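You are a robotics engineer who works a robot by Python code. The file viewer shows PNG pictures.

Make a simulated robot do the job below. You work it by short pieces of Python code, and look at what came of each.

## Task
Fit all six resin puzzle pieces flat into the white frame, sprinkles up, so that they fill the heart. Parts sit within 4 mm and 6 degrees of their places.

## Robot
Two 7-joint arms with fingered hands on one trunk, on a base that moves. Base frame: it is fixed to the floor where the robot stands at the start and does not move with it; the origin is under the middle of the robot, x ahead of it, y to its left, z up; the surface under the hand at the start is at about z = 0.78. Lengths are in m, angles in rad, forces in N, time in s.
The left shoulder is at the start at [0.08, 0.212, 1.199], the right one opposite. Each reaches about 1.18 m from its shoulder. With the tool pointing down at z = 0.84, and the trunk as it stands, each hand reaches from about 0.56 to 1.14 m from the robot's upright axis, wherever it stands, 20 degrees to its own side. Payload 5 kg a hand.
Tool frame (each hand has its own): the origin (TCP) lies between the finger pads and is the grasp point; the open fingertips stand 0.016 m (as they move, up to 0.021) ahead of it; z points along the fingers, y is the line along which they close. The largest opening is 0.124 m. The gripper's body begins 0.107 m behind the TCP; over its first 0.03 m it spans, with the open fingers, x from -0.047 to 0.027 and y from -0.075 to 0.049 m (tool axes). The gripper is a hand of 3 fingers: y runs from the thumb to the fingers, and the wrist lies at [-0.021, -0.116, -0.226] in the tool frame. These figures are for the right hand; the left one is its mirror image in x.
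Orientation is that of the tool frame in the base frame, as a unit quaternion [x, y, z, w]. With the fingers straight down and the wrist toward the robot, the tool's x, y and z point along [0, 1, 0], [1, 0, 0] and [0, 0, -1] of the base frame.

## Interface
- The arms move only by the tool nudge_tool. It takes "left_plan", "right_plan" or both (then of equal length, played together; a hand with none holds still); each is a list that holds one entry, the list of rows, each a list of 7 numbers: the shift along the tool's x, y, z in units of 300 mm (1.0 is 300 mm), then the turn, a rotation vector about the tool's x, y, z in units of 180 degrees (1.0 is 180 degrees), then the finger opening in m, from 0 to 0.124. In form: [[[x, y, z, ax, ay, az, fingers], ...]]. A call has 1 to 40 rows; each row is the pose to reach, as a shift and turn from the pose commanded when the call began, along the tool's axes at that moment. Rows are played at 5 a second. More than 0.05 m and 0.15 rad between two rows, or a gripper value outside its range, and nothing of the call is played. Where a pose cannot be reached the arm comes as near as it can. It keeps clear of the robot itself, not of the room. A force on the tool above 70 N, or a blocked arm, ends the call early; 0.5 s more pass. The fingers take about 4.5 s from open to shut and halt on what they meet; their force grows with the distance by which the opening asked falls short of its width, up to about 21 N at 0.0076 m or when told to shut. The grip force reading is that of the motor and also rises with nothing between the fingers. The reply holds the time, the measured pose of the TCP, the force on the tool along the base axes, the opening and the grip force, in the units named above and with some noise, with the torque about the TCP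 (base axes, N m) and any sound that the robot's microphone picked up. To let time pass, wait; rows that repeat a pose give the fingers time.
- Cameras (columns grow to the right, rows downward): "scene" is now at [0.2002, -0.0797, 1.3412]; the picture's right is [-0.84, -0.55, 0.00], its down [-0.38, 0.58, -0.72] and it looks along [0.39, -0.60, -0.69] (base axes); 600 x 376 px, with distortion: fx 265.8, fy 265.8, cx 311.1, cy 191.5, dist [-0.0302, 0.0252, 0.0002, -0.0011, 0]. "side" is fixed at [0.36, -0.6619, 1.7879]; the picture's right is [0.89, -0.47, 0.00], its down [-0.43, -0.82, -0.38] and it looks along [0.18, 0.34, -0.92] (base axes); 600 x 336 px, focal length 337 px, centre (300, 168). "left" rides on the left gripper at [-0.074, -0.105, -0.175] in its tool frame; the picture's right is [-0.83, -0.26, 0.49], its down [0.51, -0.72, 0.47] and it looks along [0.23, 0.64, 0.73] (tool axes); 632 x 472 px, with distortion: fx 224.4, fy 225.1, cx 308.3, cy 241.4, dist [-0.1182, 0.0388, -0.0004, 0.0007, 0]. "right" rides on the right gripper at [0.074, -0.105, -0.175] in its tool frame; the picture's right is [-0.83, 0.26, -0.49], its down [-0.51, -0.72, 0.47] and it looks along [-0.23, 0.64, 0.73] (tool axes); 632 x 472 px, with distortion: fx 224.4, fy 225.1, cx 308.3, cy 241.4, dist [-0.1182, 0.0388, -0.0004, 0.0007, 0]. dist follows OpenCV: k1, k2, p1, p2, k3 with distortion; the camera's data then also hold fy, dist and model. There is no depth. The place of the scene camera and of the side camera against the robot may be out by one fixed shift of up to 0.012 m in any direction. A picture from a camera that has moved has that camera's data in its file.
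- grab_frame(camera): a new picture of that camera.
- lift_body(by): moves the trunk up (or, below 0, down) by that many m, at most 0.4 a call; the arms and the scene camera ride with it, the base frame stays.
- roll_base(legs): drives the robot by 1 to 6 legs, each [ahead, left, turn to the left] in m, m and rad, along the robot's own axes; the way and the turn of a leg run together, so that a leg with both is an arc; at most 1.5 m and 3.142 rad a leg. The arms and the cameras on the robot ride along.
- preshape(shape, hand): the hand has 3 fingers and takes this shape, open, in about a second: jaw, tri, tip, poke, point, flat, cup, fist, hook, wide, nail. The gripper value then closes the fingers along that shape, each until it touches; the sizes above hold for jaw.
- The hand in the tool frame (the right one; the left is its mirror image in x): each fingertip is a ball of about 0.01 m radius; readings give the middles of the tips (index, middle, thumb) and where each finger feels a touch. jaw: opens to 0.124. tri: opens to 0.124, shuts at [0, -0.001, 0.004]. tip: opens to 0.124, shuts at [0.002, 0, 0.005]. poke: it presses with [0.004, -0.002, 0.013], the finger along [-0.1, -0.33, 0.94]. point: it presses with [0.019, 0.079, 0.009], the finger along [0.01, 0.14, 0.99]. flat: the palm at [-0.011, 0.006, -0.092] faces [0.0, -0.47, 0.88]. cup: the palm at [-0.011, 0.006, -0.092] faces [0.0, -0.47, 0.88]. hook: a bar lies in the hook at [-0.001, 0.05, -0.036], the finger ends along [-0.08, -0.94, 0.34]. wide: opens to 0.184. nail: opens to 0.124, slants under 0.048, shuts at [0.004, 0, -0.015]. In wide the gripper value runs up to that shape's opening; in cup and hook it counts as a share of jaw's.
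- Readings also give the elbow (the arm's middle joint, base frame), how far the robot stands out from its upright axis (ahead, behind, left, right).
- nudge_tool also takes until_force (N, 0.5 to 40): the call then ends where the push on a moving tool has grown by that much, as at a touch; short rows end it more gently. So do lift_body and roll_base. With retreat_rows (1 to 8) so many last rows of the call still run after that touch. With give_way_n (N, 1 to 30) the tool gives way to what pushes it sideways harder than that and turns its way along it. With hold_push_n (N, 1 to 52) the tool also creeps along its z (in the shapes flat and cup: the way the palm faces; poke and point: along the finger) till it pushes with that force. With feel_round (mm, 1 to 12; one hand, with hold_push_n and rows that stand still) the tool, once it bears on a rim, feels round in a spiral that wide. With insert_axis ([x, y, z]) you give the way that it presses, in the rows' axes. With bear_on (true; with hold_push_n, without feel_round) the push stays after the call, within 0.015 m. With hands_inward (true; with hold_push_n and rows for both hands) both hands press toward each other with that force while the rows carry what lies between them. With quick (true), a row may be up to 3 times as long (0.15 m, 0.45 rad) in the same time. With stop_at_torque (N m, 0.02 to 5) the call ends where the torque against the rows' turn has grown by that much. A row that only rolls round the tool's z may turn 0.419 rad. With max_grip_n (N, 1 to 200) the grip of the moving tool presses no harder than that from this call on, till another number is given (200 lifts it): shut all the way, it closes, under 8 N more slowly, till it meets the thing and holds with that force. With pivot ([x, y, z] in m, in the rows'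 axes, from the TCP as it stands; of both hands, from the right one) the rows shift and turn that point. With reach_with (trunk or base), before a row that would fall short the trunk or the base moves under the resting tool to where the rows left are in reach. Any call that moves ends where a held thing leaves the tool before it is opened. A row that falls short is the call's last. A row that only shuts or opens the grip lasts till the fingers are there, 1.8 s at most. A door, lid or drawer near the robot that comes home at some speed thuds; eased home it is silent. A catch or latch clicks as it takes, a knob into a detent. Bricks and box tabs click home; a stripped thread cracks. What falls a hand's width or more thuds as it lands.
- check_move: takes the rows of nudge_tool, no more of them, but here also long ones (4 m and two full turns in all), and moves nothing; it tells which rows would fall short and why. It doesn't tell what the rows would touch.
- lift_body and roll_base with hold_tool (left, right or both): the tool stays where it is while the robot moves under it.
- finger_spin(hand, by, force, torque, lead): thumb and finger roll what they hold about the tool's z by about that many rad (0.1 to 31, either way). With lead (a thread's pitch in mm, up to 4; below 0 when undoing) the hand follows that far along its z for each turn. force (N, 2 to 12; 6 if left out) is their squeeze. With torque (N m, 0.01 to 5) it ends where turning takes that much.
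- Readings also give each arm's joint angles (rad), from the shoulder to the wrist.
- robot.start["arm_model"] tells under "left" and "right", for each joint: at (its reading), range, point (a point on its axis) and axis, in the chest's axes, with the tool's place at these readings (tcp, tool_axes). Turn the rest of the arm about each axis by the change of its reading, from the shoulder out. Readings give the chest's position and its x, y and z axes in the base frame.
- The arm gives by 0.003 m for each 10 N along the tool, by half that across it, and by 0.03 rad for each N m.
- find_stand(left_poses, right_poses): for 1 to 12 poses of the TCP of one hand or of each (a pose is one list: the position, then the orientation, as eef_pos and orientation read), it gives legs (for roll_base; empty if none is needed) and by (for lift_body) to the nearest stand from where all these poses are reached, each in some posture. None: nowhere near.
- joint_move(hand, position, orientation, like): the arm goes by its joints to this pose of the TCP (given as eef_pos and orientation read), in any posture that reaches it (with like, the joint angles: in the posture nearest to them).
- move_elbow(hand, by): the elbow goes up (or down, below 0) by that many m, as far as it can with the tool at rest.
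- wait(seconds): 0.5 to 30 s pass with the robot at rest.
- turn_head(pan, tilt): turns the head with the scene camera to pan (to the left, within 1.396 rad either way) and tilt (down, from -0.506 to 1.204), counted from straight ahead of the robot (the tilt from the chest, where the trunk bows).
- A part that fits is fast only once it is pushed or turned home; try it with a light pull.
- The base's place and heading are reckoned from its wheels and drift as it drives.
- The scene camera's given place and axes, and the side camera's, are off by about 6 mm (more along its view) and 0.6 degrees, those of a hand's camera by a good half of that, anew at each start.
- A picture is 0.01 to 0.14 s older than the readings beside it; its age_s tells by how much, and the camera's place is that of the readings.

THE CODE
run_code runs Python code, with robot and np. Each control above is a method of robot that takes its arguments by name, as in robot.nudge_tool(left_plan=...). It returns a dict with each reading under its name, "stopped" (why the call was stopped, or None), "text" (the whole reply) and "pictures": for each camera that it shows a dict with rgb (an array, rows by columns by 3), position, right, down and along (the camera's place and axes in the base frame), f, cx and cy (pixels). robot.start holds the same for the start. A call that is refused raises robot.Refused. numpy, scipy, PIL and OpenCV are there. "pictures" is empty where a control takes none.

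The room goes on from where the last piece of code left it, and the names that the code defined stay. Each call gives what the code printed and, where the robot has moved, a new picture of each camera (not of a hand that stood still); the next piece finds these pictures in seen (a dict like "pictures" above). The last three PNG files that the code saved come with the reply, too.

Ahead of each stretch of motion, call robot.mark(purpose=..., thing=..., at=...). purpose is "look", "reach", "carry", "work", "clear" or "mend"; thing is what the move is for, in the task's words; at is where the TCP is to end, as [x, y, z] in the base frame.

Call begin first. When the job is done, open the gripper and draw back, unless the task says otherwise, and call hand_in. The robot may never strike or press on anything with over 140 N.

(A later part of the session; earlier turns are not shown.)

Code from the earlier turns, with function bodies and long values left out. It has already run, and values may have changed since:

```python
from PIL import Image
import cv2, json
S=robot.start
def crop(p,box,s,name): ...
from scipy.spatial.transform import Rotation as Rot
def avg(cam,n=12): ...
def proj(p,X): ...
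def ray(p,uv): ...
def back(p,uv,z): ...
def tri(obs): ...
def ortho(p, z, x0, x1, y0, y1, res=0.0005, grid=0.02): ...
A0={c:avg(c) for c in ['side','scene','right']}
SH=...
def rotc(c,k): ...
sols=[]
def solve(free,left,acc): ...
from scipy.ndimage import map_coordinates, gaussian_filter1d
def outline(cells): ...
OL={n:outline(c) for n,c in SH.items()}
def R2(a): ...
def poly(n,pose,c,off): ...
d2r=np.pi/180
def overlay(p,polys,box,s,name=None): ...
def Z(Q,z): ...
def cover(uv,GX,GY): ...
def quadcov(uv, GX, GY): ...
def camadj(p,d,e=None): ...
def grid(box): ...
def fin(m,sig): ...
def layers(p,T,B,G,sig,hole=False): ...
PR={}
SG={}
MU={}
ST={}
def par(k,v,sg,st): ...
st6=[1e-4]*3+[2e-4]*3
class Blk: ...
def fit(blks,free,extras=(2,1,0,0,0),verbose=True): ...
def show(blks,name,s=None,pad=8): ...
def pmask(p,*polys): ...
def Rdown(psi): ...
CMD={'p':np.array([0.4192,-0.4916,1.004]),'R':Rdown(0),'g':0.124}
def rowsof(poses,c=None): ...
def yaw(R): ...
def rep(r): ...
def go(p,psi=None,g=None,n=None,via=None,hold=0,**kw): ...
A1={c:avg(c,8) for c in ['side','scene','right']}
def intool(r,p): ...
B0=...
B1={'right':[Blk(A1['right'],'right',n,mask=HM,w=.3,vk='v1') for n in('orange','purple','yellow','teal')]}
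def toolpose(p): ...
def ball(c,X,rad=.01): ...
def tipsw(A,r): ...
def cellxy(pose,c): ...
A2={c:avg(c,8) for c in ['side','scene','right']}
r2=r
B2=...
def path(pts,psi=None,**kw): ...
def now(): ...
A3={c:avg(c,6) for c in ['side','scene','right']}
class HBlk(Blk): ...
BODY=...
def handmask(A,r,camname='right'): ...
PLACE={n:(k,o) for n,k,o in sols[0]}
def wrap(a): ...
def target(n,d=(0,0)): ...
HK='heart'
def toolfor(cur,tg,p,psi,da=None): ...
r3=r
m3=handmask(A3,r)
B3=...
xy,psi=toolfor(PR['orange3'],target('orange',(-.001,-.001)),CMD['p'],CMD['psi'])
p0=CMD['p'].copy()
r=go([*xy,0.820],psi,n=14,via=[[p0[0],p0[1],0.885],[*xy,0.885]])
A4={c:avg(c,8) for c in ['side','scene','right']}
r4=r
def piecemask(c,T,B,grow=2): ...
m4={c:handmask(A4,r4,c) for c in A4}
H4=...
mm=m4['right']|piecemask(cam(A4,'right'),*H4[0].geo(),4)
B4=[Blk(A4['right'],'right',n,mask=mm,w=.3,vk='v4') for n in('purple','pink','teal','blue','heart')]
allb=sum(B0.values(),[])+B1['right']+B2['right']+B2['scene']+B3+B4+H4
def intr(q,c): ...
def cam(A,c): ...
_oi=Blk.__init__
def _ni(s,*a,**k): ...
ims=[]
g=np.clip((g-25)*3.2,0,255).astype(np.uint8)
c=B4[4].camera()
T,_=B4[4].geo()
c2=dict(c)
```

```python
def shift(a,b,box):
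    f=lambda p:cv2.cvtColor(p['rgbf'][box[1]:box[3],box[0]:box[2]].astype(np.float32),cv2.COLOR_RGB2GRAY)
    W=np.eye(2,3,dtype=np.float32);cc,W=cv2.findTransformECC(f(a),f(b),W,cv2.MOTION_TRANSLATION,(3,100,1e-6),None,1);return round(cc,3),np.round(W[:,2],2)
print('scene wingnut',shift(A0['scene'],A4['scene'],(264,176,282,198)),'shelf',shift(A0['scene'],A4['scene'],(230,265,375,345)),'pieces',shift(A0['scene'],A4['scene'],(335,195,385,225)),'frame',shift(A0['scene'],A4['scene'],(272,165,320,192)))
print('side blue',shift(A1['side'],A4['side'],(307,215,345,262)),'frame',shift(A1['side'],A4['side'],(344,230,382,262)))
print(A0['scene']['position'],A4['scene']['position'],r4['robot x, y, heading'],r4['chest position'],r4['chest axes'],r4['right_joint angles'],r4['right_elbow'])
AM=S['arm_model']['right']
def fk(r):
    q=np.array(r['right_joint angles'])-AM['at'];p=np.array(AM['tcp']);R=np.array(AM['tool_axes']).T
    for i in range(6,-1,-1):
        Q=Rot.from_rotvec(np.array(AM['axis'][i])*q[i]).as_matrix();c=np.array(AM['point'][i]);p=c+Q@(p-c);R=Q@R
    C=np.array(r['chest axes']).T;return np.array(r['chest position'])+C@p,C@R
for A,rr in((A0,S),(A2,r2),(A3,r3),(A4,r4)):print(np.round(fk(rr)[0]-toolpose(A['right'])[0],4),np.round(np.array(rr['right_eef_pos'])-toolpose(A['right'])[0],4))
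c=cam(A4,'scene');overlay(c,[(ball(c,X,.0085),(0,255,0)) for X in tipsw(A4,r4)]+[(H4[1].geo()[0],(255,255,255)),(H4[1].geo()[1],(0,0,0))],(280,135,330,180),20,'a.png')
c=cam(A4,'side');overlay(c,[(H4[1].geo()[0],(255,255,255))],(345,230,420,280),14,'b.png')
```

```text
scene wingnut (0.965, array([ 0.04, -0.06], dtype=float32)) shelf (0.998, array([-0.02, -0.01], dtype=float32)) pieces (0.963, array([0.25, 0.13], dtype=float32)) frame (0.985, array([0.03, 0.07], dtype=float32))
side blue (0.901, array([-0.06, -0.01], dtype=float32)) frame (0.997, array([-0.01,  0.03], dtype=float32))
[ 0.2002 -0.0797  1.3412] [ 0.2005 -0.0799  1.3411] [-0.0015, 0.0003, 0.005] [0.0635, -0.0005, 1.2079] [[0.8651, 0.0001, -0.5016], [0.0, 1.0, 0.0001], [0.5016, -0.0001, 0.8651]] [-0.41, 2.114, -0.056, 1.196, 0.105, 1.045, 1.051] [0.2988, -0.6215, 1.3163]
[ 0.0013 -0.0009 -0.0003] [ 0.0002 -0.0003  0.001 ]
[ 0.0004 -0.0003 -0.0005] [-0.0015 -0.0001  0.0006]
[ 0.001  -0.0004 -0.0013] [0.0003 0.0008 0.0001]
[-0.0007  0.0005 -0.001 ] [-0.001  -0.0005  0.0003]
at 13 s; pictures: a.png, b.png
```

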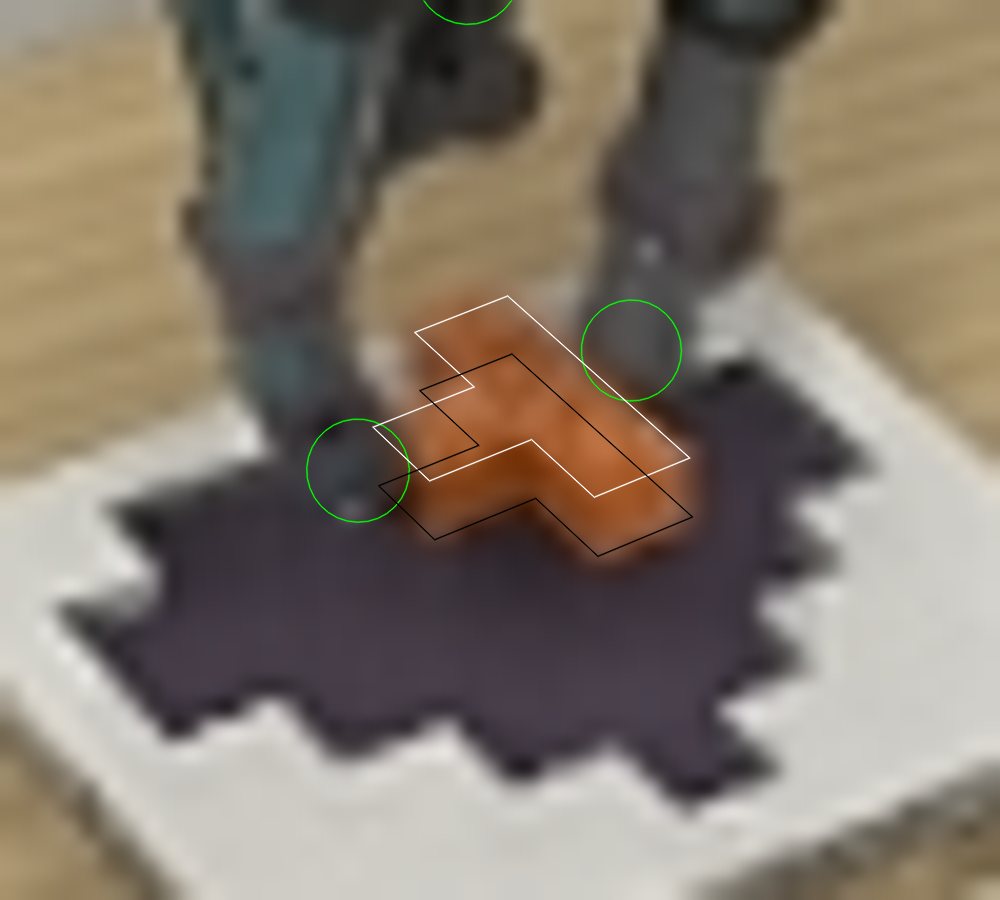

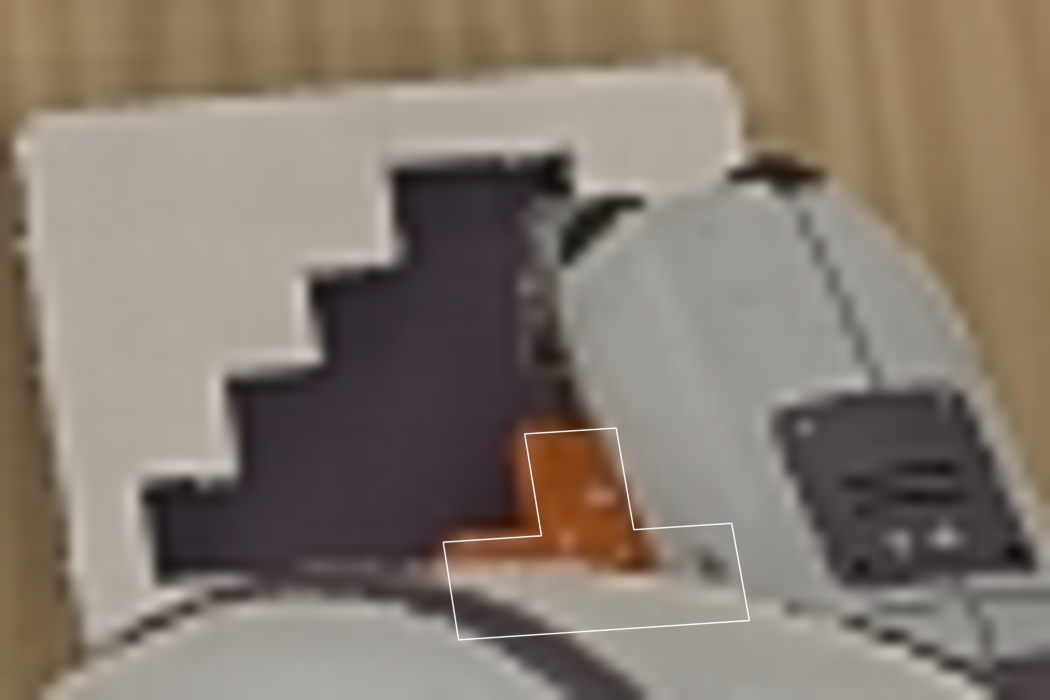

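```python
from scipy.special import erf
par('fr',[-.0215,.1205,-.081,.081],.005,1e-4)
class EBlk(Blk):
    def __init__(s,p,cam,key='heart',vk=None,mask=None,sig=.35,outer=True):
        Blk.__init__(s,p,cam,'heart',key=key,vk=vk,mask=mask);s.sig=sig;s.outer=outer;s.keys=[k for k in s.keys if k not in('dp','s_'+cam)]+['fr']
    def edges(s):
        T,_=s.geo();E=[(T[i],T[(i+1)%len(T)]) for i in range(len(T))]
        if s.outer:
            x0,x1,y0,y1=PR['fr'];h=PR[s.key];c=.008
            for a,b in(((x0,y0+c),(x0,y1-c)),((x0+c,y1),(x1-c,y1)),((x1,y1-c),(x1,y0+c)),((x1-c,y0),(x0+c,y0))):
                Q=Z(np.array([a,b])@R2(h[2]).T+h[:2],PR['zf'][0]);E.append((Q[0],Q[1]))
        return np.array(E)   # white lies to the right of each edge
    def prep(s,extra=0):
        c=s.camera();E=s.edges();I=s.p['rgbf'];I=(I[...,2]*.6+I[...,1]*.4);H,W=I.shape;sg=1.25 if s.cam=='right' else .6
        uv=proj(c,E.reshape(-1,3));s.box=(max(0,int(uv[:,0].min())),max(0,int(uv[:,1].min())),min(W,int(uv[:,0].max())),min(H,int(uv[:,1].max())))
        O=[];rg=1.2+1.5*extra;tt=np.arange(-rg-3,rg+3.01,.1)
        for i,(a,b) in enumerate(E):
            L=np.linalg.norm(proj(c,a)-proj(c,b));mg=2.6*sg
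            if L<2*mg+.3:continue
            for t in np.linspace(mg/L,1-mg/L,max(1,int((L-2*mg)/(2.5 if i<len(OL['heart'][0]) else 8)))+1):
                X=a+(b-a)*t;u=proj(c,X);d=proj(c,X+(b-a)*.01)-u;n=np.array([d[1],-d[0]])/np.linalg.norm(d)
                if n@(proj(c,X+np.cross(b-a,[0,0,1])*.01)-u)<0:n=-n
                P_=u+tt[:,None]*n
                if P_[:,0].min()<1 or P_[:,1].min()<1 or P_[:,0].max()>W-2 or P_[:,1].max()>H-2:continue
                q=np.round(u+np.array([-1.5,0,1.5])[:,None]*n).astype(int)
                if s.mask is not None and s.mask[q[:,1],q[:,0]].any():continue
                v=cv2.remap(I,P_[None,:,0].astype(np.float32),P_[None,:,1].astype(np.float32),cv2.INTER_LINEAR)[0]
                g=gaussian_filter1d(v,6,order=1)*10;ok=np.abs(tt)<=rg;j=np.argmax(np.where(ok,g,-1e9))
                if g[j]<10 or abs(tt[j])>rg-.15:continue
                w=np.clip(g-.6*g[j],0,None)*(np.abs(tt-tt[j])<2.5);O.append((i,t,*(u+n*(w@tt)/w.sum()),*n))
        s.O=np.array(O).reshape(-1,6);s.w=np.ones(len(s.O));r=s.res()*s.sig;s.sc=max(2.5*np.median(np.abs(r)),.3) if len(r) else 0;s.w=1/np.sqrt(1+(r/s.sc)**2)
    def res(s):
        if not len(s.O):return np.zeros(0)
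        E=s.edges()[s.O[:,0].astype(int)];X=E[:,0]+(E[:,1]-E[:,0])*s.O[:,1:2]
        return np.sum((proj(s.camera(),X)-s.O[:,2:4])*s.O[:,4:6],1)*s.w/s.sig
class FBlk:
    def __init__(s,keys,f):s.keys=keys;s.res=lambda:np.atleast_1d(np.array(f(),float)).ravel();s.sc=0;s.cam=None
    def prep(s,e=0):s.sc=np.abs(s.res()).max()
MU['i_right'][:]=[0,-.4,-.4,0,0];SG['i_right'][:]=[.001,.3,.3,.0005,.0002]
for k in('v0','v1','v2','v3','v4'):SG[k][:]=[.001]*3+[.002]*3
TIPB=FBlk(['c_right','i_right'],lambda:np.r_[(proj(cam(A0,'right'),tipsw(A0,S)[:2])-[(318,235.5),(334.8,245.8)]).ravel(),proj(cam(A2,'right'),tipsw(A2,r2)[0])-(316.1,264.3)]/.8)
def toolv(A,vk): return toolpose(camadj(A['right'],np.zeros(6),PR[vk]))
def _c3():
    p,R=toolv(A3,'v3');return ((R.T@(np.array([*cellxy(PR['orange3'],(.5,0)),PR['zp'][0]])-p))[1:]-[.0002,.0054])/[.0004,.0008]
GB=FBlk(['v3','orange3','zp','cell'],_c3)
PR['dp'][:]=.007
E0=[EBlk(A0['side'],'side'),EBlk(A2['scene'],'scene',mask=handmask(A2,r2,'scene'))];E4=EBlk(A4['right'],'right',vk='v4',mask=mm)
base=[b for b in sum(B0.values(),[])+B1['right']+B2['right']+B3+B4 if b.n!='heart']+E0+[E4,TIPB,GB]
FREE=lambda:[k for k in PR if 'left' not in k and k!='dp']
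fit(base+H4,FREE(),(1,1,0,0,0,0,0))
print(TIPB.res(),GB.res());print(np.round(E4.res()*E4.sig/E4.w,2))
show([E4,H4[0]],'b.png')
```

```text
c_right [-0.0004 -0.0026 -0.0035  0.0017  0.0018 -0.0055] +- [0.0005 0.0005 0.0007 0.0016 0.0016 0.0017]
c_scene [-0.0009 -0.0063  0.0078  0.0058 -0.0014 -0.0051] +- [0.0027 0.002  0.0025 0.0024 0.0033 0.0029]
c_side [ 0.0018  0.0016  0.0026 -0.0005  0.0063  0.0095] +- [0.0046 0.0029 0.0028 0.0029 0.0044 0.0028]
s_right [1.496] +- [0.0293]
s_scene [0.9029] +- [0.1095]
s_side [0.8402] +- [0.1244]
cell [0.0199] +- [0.0001]
poff [-0.0006] +- [0.]
hoff [-0.] +- [0.0001]
zp [0.7994] +- [0.0006]
th [0.0121] +- [0.0001]
zf [0.7942] +- [0.0007]
orange [ 0.4093 -0.4672  0.0459] +- [0.0004 0.0005 0.0046]
blue [ 0.5227 -0.5029 -0.3937] +- [0.0005 0.0005 0.0074]
purple [ 0.3818 -0.5151 -0.544 ] +- [0.0004 0.0005 0.0045]
yellow [ 0.3382 -0.6093 -0.3569] +- [0.0004 0.0006 0.0031]
teal [ 0.416  -0.6371  0.4129] +- [0.0003 0.0006 0.003 ]
pink [ 0.476  -0.5489 -0.851 ] +- [0.0004 0.0005 0.0063]
heart [ 0.5606 -0.649  -0.4176] +- [0.0005 0.0006 0.0022]
v0 [ 0.0005 -0.      0.0004 -0.0006  0.0009 -0.    ] +- [0.0005 0.0007 0.0007 0.0016 0.0011 0.0013]
v1 [-0.0003  0.0005 -0.      0.0004 -0.0016  0.002 ] +- [0.0005 0.0005 0.0006 0.0015 0.0013 0.0012]
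v2 [ 0.      0.0002 -0.      0.0001  0.0001  0.0012] +- [0.0005 0.0005 0.0005 0.0015 0.0014 0.0012]
v3 [ 0.0012  0.0005 -0.0001  0.0013 -0.0004  0.0008] +- [0.0005 0.0005 0.0005 0.0015 0.0015 0.0014]
orange3 [ 0.4125 -0.467   0.0516] +- [0.0004 0.0006 0.0085]
v4 [-0.0011  0.001   0.0006 -0.0009 -0.0007 -0.0022] +- [0.0006 0.0006 0.0005 0.0015 0.0014 0.0013]
h4 [ 0.6207 -0.6952  1.1431  0.8161 -0.0272  0.0415] +- [0.0008 0.0008 0.0108 0.0012 0.0312 0.0225]
i_right [ 0.001  -0.5188 -0.0391  0.0001 -0.    ] +- [0.0009 0.2123 0.2351 0.0005 0.0002]
fr [-0.0262  0.1257 -0.0859  0.086 ] +- [0.0002 0.0004 0.0002 0.0003]
scale [10.3, 8.1, 5.8, 13.9, 7.1, 6.9, 8.0, 10.4, 5.7, 6.6, 7.3, 6.0, 6.4, 6.6, 4.0, 6.3, 5.1, 5.9, 5.4, 4.7, 5.2, 5.5, 6.4, 5.3, 6.6, 5.9, 6.3, 5.9, 6.7, 7.0, 10.4, 8.5, 6.3, 6.7, 0.3, 0.3, 0.3, 1.1, 0.6, 8.3, 15.7]
[-0.39702823  0.56302746 -0.28828595  1.00208805 -0.20394639 -0.5609291 ] [0.20306213 0.67661046]
[ 0.11  0.04  0.05  0.13  0.19  0.18 -0.17 -0.14 -0.12 -0.05 -0.08 -0.17  0.2   0.16  0.1   0.03 -0.07 -0.07 -0.06 -0.02 -0.05 -0.05  0.01  0.06  0.05 -0.
 -0.11 -0.16 -0.12 -0.07 -0.11  0.01 -0.06 -0.02  0.1   0.08  0.03  0.07  0.   -0.09 -0.07 -0.09 -0.04 -0.05 -0.11 -0.1  -0.08 -0.    0.03 -0.05  0.04  0.1
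  0.02 -0.08 -0.19  0.1  -0.14 -0.23 -0.03  0.09  0.02  0.1   0.09  0.05  0.11 -0.09 -0.17 -0.16 -0.11  0.04 -0.02 -0.03  0.02  0.02  0.03  0.01  0.04 -0.01
  0.02  0.05 -0.03  0.2   0.07  0.01 -0.03 -0.05  0.09 -0.04  0.03  0.05 -0.04  0.02  0.07 -0.04 -0.12 -0.1  -0.07  0.05  0.09 -0.04  0.02  0.09  0.05  0.07
  0.01 -0.02 -0.19 -0.03 -0.03 -0.12 -0.14 -0.01 -0.02  0.02 -0.06 -0.1   0.08  0.03  0.05  0.09  0.06  0.2   0.1   0.04  0.02 -0.16  0.03 -0.16 -0.04 -0.04
 -0.06  0.06 -0.17 -0.26 -0.15 -0.07  0.15 -0.01  0.27  0.09  0.09  0.11  0.08  0.    0.   -0.09  0.09 -0.13 -0.07 -0.14  0.02 -0.09 -0.15  0.1  -0.15 -0.12]
at 13 s; pictures: b.png
```

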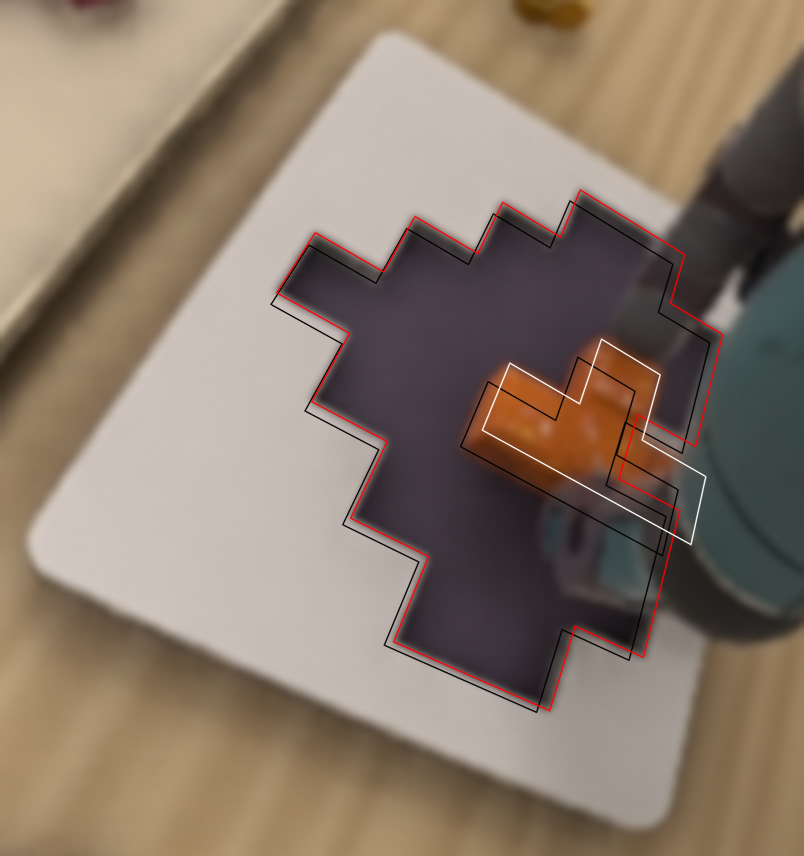

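```python
MU['cell'][:]=.02;SG['cell'][:]=2e-5
SG['h4'][3:]=[.0005,.03,.03];MU['h4'][3]=0.8142
fit(base+H4,FREE(),(0,0,0,0),False)
for k in('cell','poff','hoff','zp','zf','heart','h4','v4','fr'):print(k,np.round(PR[k],5))
def err(n,key):
    t=target(n);q=PR[key];c=np.mean(SH[n],0);d=R2(-PR[HK][2])@(cellxy(q,c)-cellxy(t,c))
    print(n,'off in heart axes mm',np.round(d*1e3,2),'deg %.2f'%(wrap(q[2]-t[2])/d2r),('top over frame mm %.1f tilt deg %s'%((q[3]-PR['zf'][0])*1e3,np.round(R2(-PR[HK][2])@q[4:6]/d2r,1))) if len(q)>3 else '');return d
err('orange','h4')
xy,psi=toolfor(PR['h4'],target('orange',(-.0015,-.0012)),CMD['p'],CMD['psi']);print(xy-CMD['p'][:2],psi/d2r)
r=path([(*xy,z,0.) for z in(.818,.8155,.813,.8105,.8085,.807,.806,.805,.804,.803)],psi,until_force=1.5);now()
A5={c:avg(c,8) for c in ['side','scene','right']};r5=r
crop(A5['right'],(200,200,420,400),5,'a.png');crop(A5['scene'],(265,130,350,195),12,'b.png')
```

```text
cell [0.01999]
poff [-0.00066]
hoff [-0.00005]
zp [0.79877]
zf [0.7934]
heart [ 0.56112 -0.64951 -0.41743]
h4 [ 0.62208 -0.69541  1.14075  0.81434 -0.01002  0.02199]
v4 [-0.00046  0.00063  0.00034 -0.00158 -0.0008  -0.00242]
fr [-0.02628  0.12637 -0.08641  0.08642]
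orange off in heart axes mm [-5.57  2.75] deg -0.72 top over frame mm 20.9 tilt deg [-1.   0.9]
[ 0.00205536 -0.00521078] 66.80706070236785
t 15.5 stop stopped in row 10 (right hand): the force on the tool changed by as much as was asked; the commanded pose now lies on the row's line, as far along as the tool got pos [0.6307, -0.6908, 0.8061] yaw 66.46 z [ 0.0024  0.0015 -1.    ] F [-0.7, 0.2, 0.8] w 0.0361 gf 5.4 tips [[0.0014, 0.027, 0.0058], [-0.0134, -0.005, -0.0711], [0.0, -0.0279, 0.0031]] {'right_touch': [[0.0008, 0.0198, 0.0063], None, [0.0012, -0.0202, 0.0061]], "right joints allow a turn about the tool's z of": [4.712, -6.283], 'stopped in row 10 (right hand)': "the force on the tool changed by as much as was asked; the commanded pose now lies on the row's line, as far along as the tool got"}
tool [ 0.632  -0.6913  0.8049] yaw 66.52 z [ 0.0011  0.0027 -1.    ] cmd [ 0.632  -0.6913  0.8049] 66.81
at 16 s; pictures: scene, right, side, a.png, b.png
```

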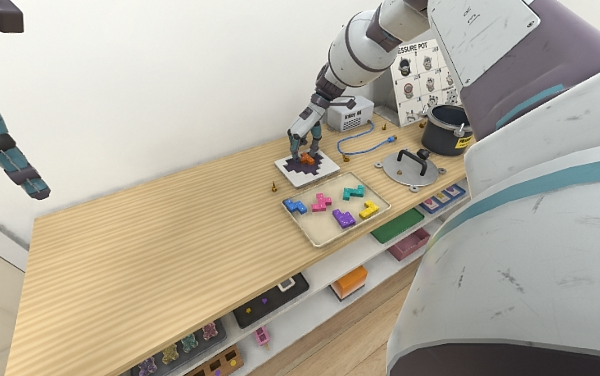

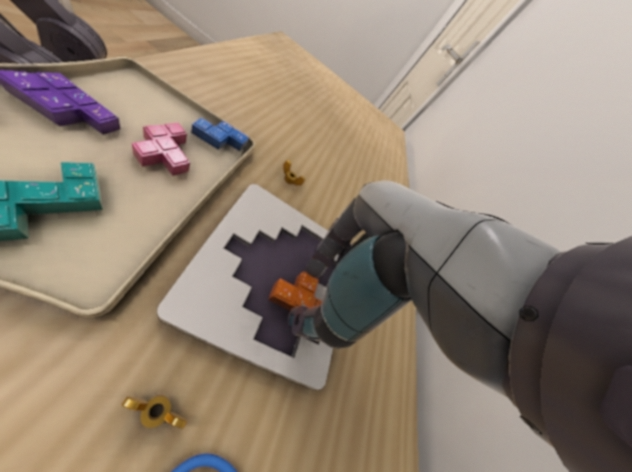

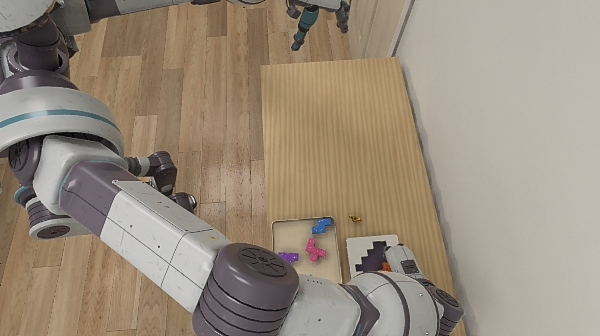

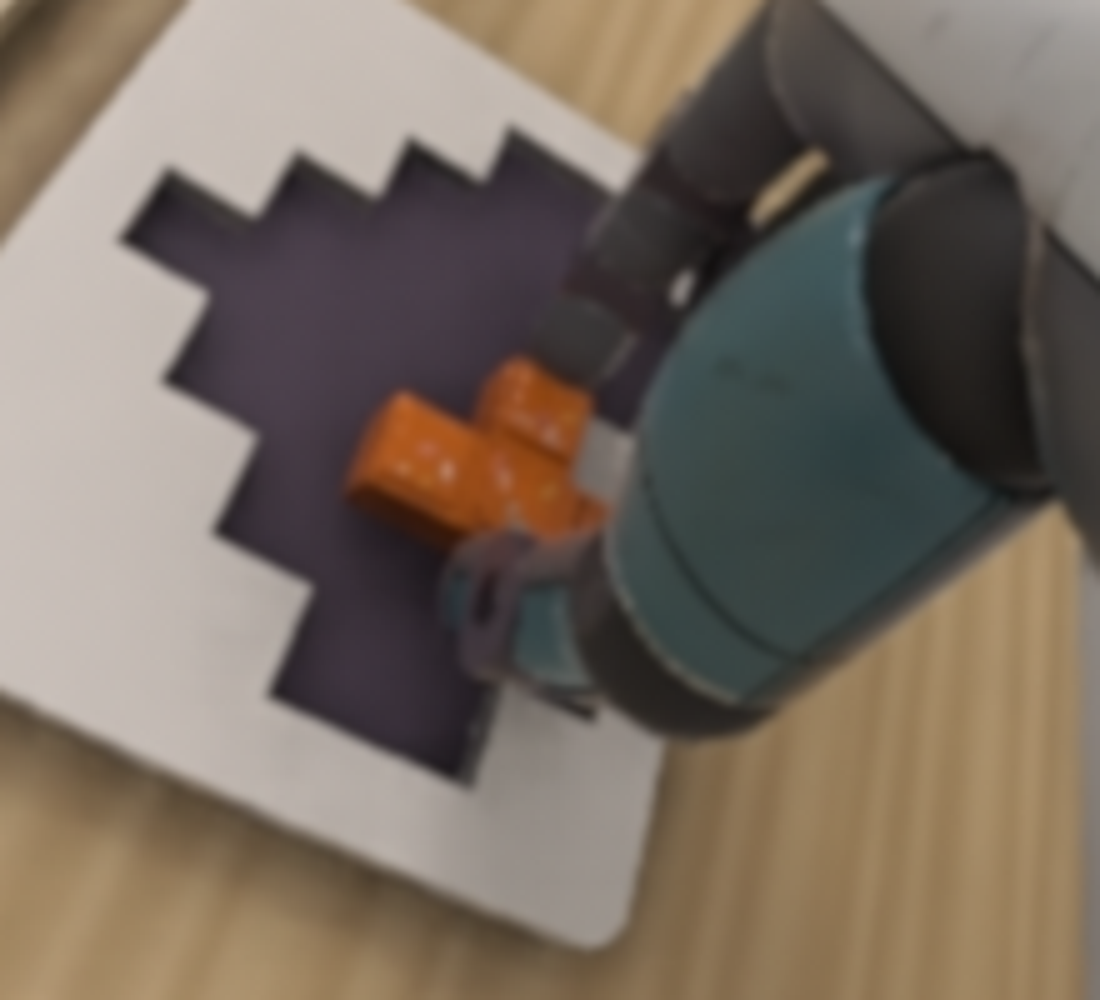

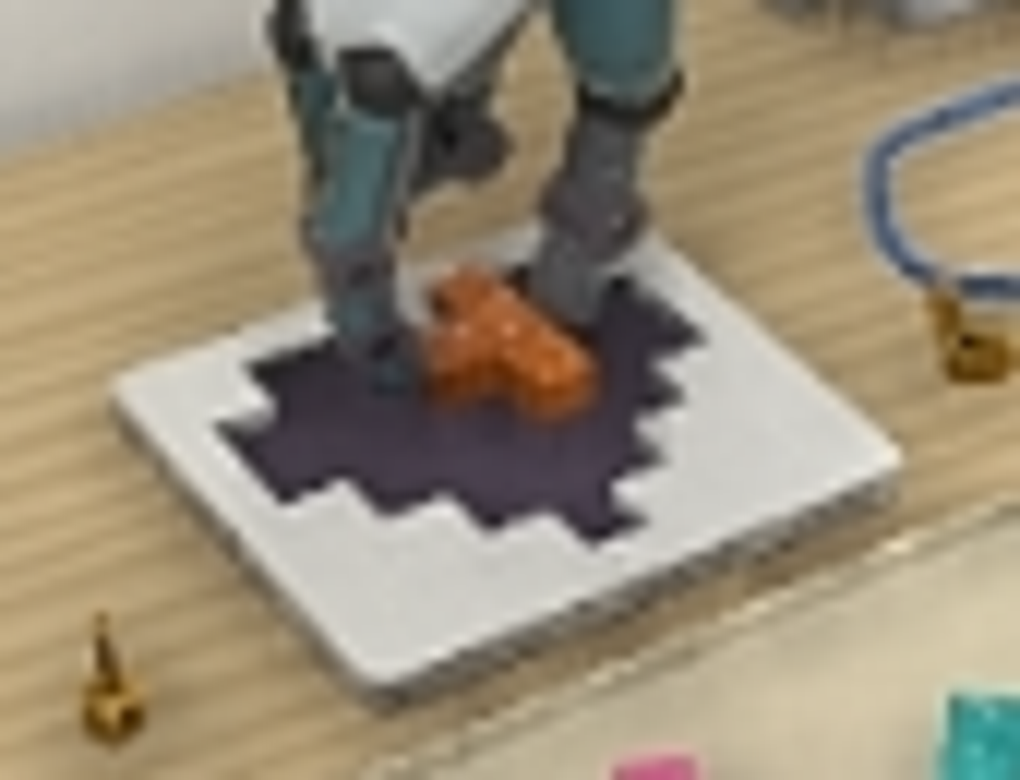

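```python
def newv(k): par(k,np.zeros(6),[.001]*3+[.002]*3,st6);return k
newv('v5');par('zq',[.7988],.002,1e-4);par('q5',target('orange',(-.001,-.001)),[.01,.01,.2],ST['orange'])
m5={c:handmask(A5,r5,c) for c in A5}
H5=[Blk(A5['right'],'right','orange',key='q5',mask=m5['right'],w=.3,vk='v5',zk='zq'),Blk(A5['scene'],'scene','orange',key='q5',mask=m5['scene'],w=.15,zk='zq')]
mm=m5['right']|piecemask(cam(A5,'right'),*H5[0].geo(),4)
B5=[Blk(A5['right'],'right',n,mask=mm,w=.3,vk='v5') for n in('purple','pink','teal','blue')];E5=EBlk(A5['right'],'right',vk='v5',mask=mm)
G5=FBlk(['v5','v3','zq','zp'],lambda:((toolv(A5,'v5')[0][2]-PR['zq'][0])-(toolv(A3,'v3')[0][2]-PR['zp'][0]))/.0003)
base+=B5+[E5,G5]+H5
fit(base,[k for k in FREE() if k!='h4'],(1,1,0,0,0,0),False)
for k in('c_right','cell','poff','hoff','zp','zf','zq','heart','q5','v4','v5','fr'):print(k,np.round(PR[k],5))
err('orange','q5');print(toolv(A5,'v5')[0]-toolv(A4,'v4')[0],toolv(A5,'v5')[0],xy)
show([E5,H5[0]],'b.png');show([H5[1]],'a.png')
```

```text
c_right [-0.00061 -0.00248 -0.00432  0.00197  0.00148 -0.00667]
cell [0.01999]
poff [-0.00065]
hoff [-0.00003]
zp [0.79889]
zf [0.79365]
zq [0.79951]
heart [ 0.56158 -0.64928 -0.41604]
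q5 [ 0.62561 -0.69942  1.15436]
v4 [ 0.00014  0.00061  0.00053 -0.00076 -0.00081 -0.00178]
v5 [-0.00052  0.00039  0.00079 -0.00089  0.00007 -0.00119]
fr [-0.02625  0.1263  -0.0864   0.08636]
orange off in heart axes mm [-1.13  0.  ] deg -0.02 
[ 0.00239226 -0.00470623 -0.01409066] [ 0.63159354 -0.69118264  0.80561648] [ 0.62980956 -0.69124604]
at 16 s; pictures: b.png, a.png
```

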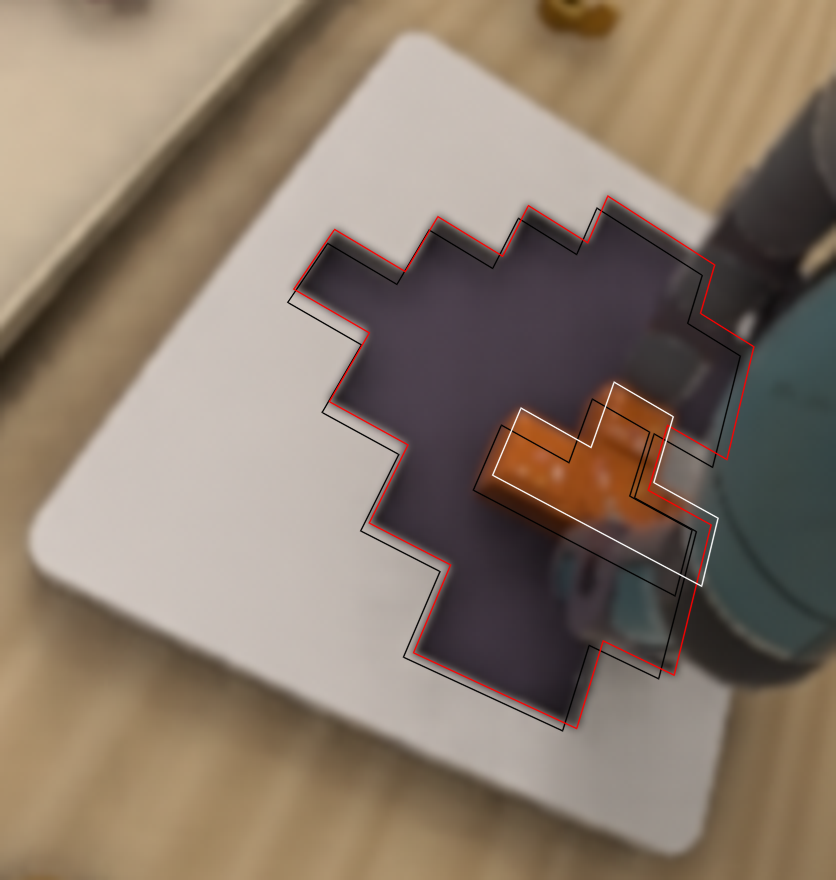

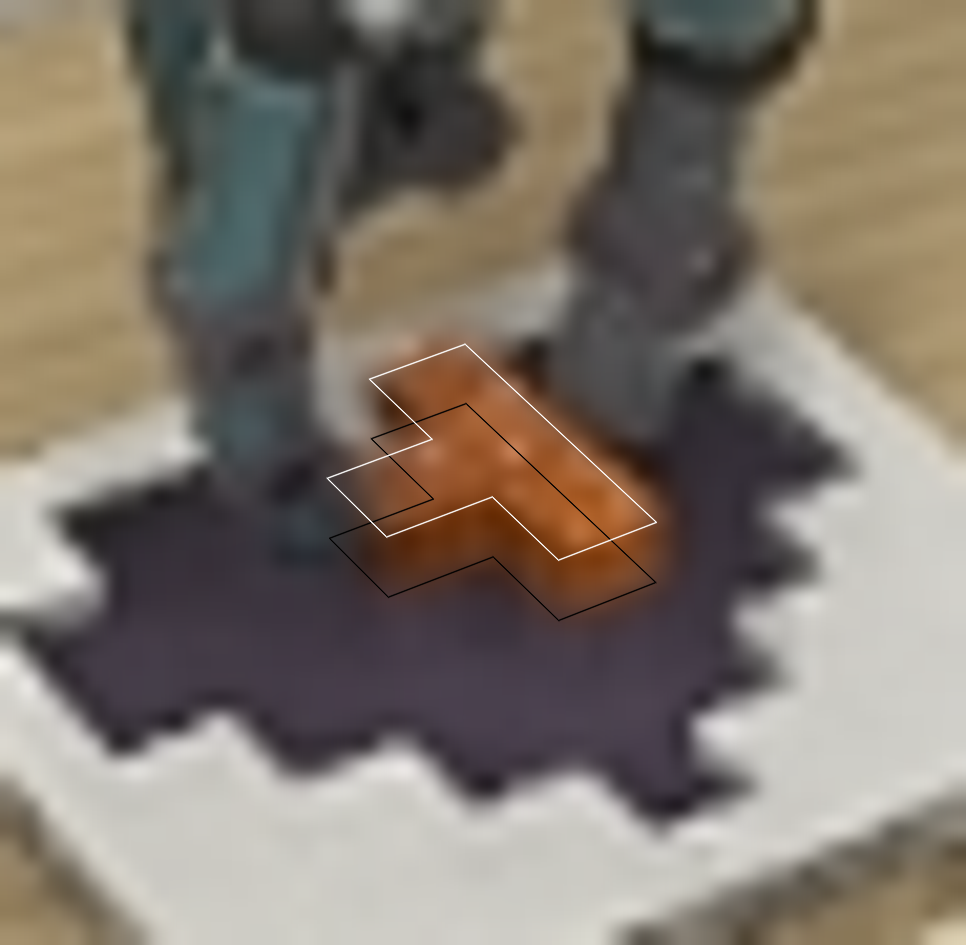

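```python
import re
def path(pts,psi=None,**kw):
    psi=CMD['psi'] if psi is None else psi;p0=CMD['p']
    poses=[(np.array(q[:3],float),Rdown(psi),q[3]) for q in pts]
    r=robot.nudge_tool(right_plan=[rowsof(poses)],**kw)
    CMD.update(p=poses[-1][0],psi=psi,R=Rdown(psi),g=pts[-1][3])
    if r['stopped']:
        m=toolpose(robot.grab_frame(camera='right')['pictures']['right'])[0];k=re.search(r'row (\d+)',r['stopped']);CMD['p']=m
        if k and "row's line" in r['stopped']:
            k=int(k.group(1))-1;b=poses[k][0];a=poses[k-1][0] if k else p0;d=b-a
            if np.linalg.norm(d)>1e-6:CMD['p']=a+d*((m-a)@d)/(d@d)
    return rep(r)
def hv(dx,dy): return R2(PR[HK][2])@np.array([dx,dy])*1e-3
CMD['p']=np.array([*xy,0.8049])
q=xy+hv(1.8,0.2)
r=path([(*(xy+q)/2,0.805,0.),(*q,0.805,0.)]);now()
robot.mark(purpose='clear',thing='orange T puzzle piece',at=[*map(float,q),0.83])
r=path([(*q,0.805,0.044)]);now()
A6={c:avg(c,8) for c in ['side','scene','right']};r6=r
newv('v6');par('q6',PR['q5'],[.01,.01,.2],ST['orange'])
m6=handmask(A6,r6);H6=[Blk(A6['right'],'right','orange',key='q6',mask=m6,w=.3,vk='v6',zk='zq')]
mm=m6|piecemask(cam(A6,'right'),*H6[0].geo(),4);E6=EBlk(A6['right'],'right',vk='v6',mask=mm)
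fit(H6+[E6],['v6','q6'],(1,1,0,0,0));err('orange','q6');show([E6,H6[0]],'b.png')
print(shift(A5['side'],A6['side'],(344,230,382,262)))
```

```text
t 16.1 stop None pos [0.632, -0.6919, 0.806] yaw 66.46 z [ 0.0004  0.002  -1.    ] F [0.4, -0.2, -0.3] w 0.0361 gf 5.8 tips [[0.0014, 0.027, 0.0058], [-0.0134, -0.005, -0.0711], [0.0, -0.0279, 0.0031]] {'right_touch': [[0.0013, 0.0193, 0.007], None, [0.0016, -0.02, 0.0056]], "right joints allow a turn about the tool's z of": [4.712, -6.283]}
tool [ 0.6323 -0.6905  0.807 ] yaw 66.49 z [ 0.0017  0.0038 -1.    ] cmd [ 0.6315 -0.6918  0.805 ] 66.81
t 17.6 stop None pos [0.632, -0.6918, 0.806] yaw 66.46 z [ 0.0004  0.002  -1.    ] F [-0.1, -0.1, -0.7] w 0.0431 gf 0.0 tips [[0.0006, 0.0311, 0.005], [-0.0124, -0.0054, -0.0592], [-0.0007, -0.0324, 0.0031]] {'left_mean force': [0.2, 0.1, -0.08], 'right_mean force': [-0.05, 0.1, -0.08], "right joints allow a turn about the tool's z of": [4.712, -6.283]}
tool [ 0.6324 -0.6905  0.8071] yaw 66.49 z [ 0.0015  0.0034 -1.    ] cmd [ 0.6315 -0.6918  0.805 ] 66.81
v6 [ 0.0007 -0.001  -0.0003 -0.0016  0.0004 -0.0003] +- [0.0003 0.0002 0.0002 0.0012 0.0015 0.0008]
q6 [ 0.6272 -0.7001  1.1596] +- [0.0002 0.0002 0.0083]
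scale [8.2, 0.3]
orange off in heart axes mm [0.58 0.02] deg 0.28 
(0.999, array([0.  , 0.02], dtype=float32))
at 18 s; pictures: scene, right, side, b.png
```

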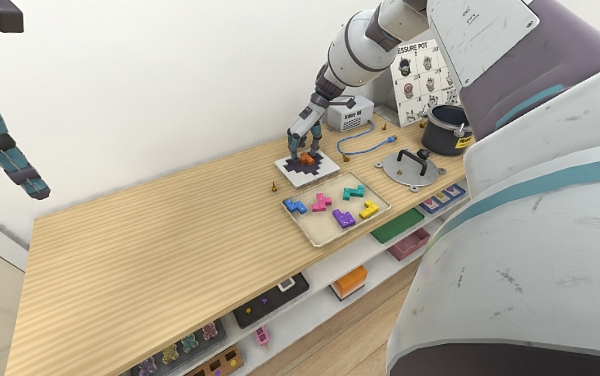

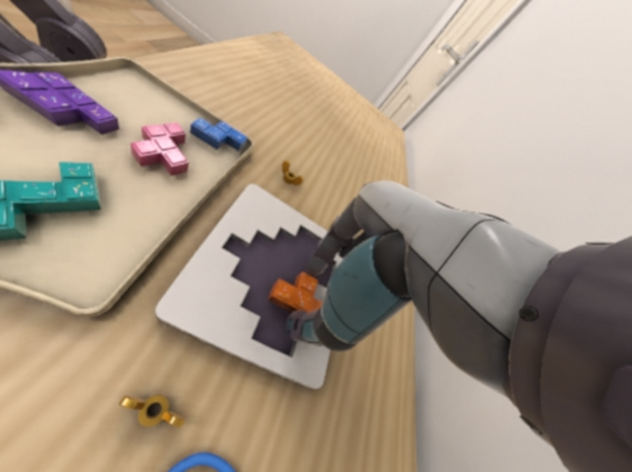

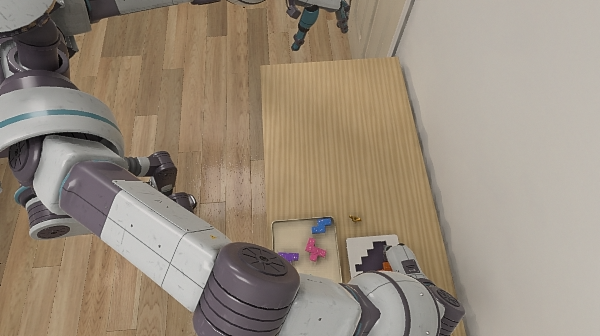

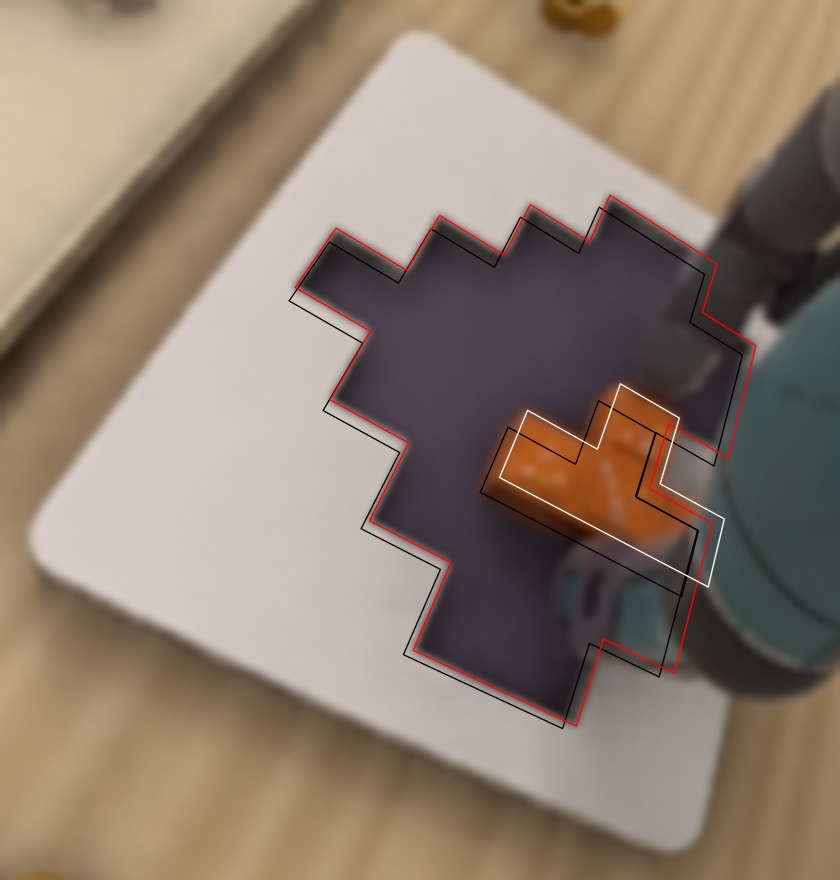

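```python
base+=H6+[E6]
CMD['p'][2]=0.8062
def go(p,psi=None,g=None,n=None,via=None,gdelay=0,turn=(0,1),**kw):
    p=np.array(p,float);p0=CMD['p'];a0=CMD['psi'];psi=a0 if psi is None else psi;g0=CMD['g'];g=g0 if g is None else g
    C=np.array([p0]+([np.array(v,float) for v in via] if via is not None else[])+[p])
    def bez(t):
        Q=C.copy()
        while len(Q)>1:Q=Q[:-1]*(1-t)+Q[1:]*t
        return Q[0]
    n=n or 1
    while True:
        u=np.arange(n+1)/n;s=.5*u+.5*(.5-.5*np.cos(np.pi*u));Ps=np.array([bez(t) for t in s])
        v=np.clip((u-turn[0])/(turn[1]-turn[0]),0,1);As=a0+(psi-a0)*(.6*v+.4*(.5-.5*np.cos(np.pi*v)))
        if np.linalg.norm(np.diff(Ps,axis=0),axis=1).max()<.045 and np.abs(np.diff(As)).max()<.145:break
        n+=1
    poses=[(Ps[i],Rdown(As[i]),g if i>gdelay else g0) for i in range(1,n+1)]
    ck=robot.check_move(right_plan=[rowsof(poses)])['text'];assert ck.startswith('every row'),ck
    r=robot.nudge_tool(right_plan=[rowsof(poses)],**kw)
    CMD.update(p=p,psi=psi,R=Rdown(psi),g=g)
    if r['stopped']:CMD['p']=np.array(r['right_eef_pos'])
    return rep(r)
def arc(p,psi,g=None,h=0.865,n=14):
    a=CMD['p'];return go(p,psi,g,n=n,via=[[a[0],a[1],h],[a[0],a[1],h],[p[0],p[1],h],[p[0],p[1],(h+p[2])/2]],gdelay=3,turn=(.1,.92))
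def snap(n=8): return {c:avg(c,n) for c in ['side','scene','right']}
xy=cellxy(PR['yellow'],(0.08,0.98));psi=PR['yellow'][2]+np.pi/2
robot.mark(purpose='reach',thing='yellow L puzzle piece',at=[*map(float,xy),0.806])
r=arc([*xy,0.822],psi,0.066);now()
A7=snap();r7=r
crop(A7['right'],(200,170,420,400),5,'a.png');crop(A7['scene'],(270,140,400,250),9,'b.png')
```

```text
t 21.3 stop None pos [0.3454, -0.591, 0.8207] yaw 69.49 z [ 0.0016 -0.0023 -1.    ] F [0.6, -0.5, -0.7] w 0.0638 gf 0.0 tips [[0.0005, 0.0427, 0.0047], [-0.0135, -0.0039, -0.0573], [-0.0003, -0.044, 0.0029]] {"right joints allow a turn about the tool's z of": [3.665, -4.014]}
tool [ 0.3475 -0.5908  0.8204] yaw 69.32 z [ 0.0021 -0.0025 -1.    ] cmd [ 0.3464 -0.592   0.822 ] 69.64
at 21 s; pictures: scene, right, side, a.png, b.png
```

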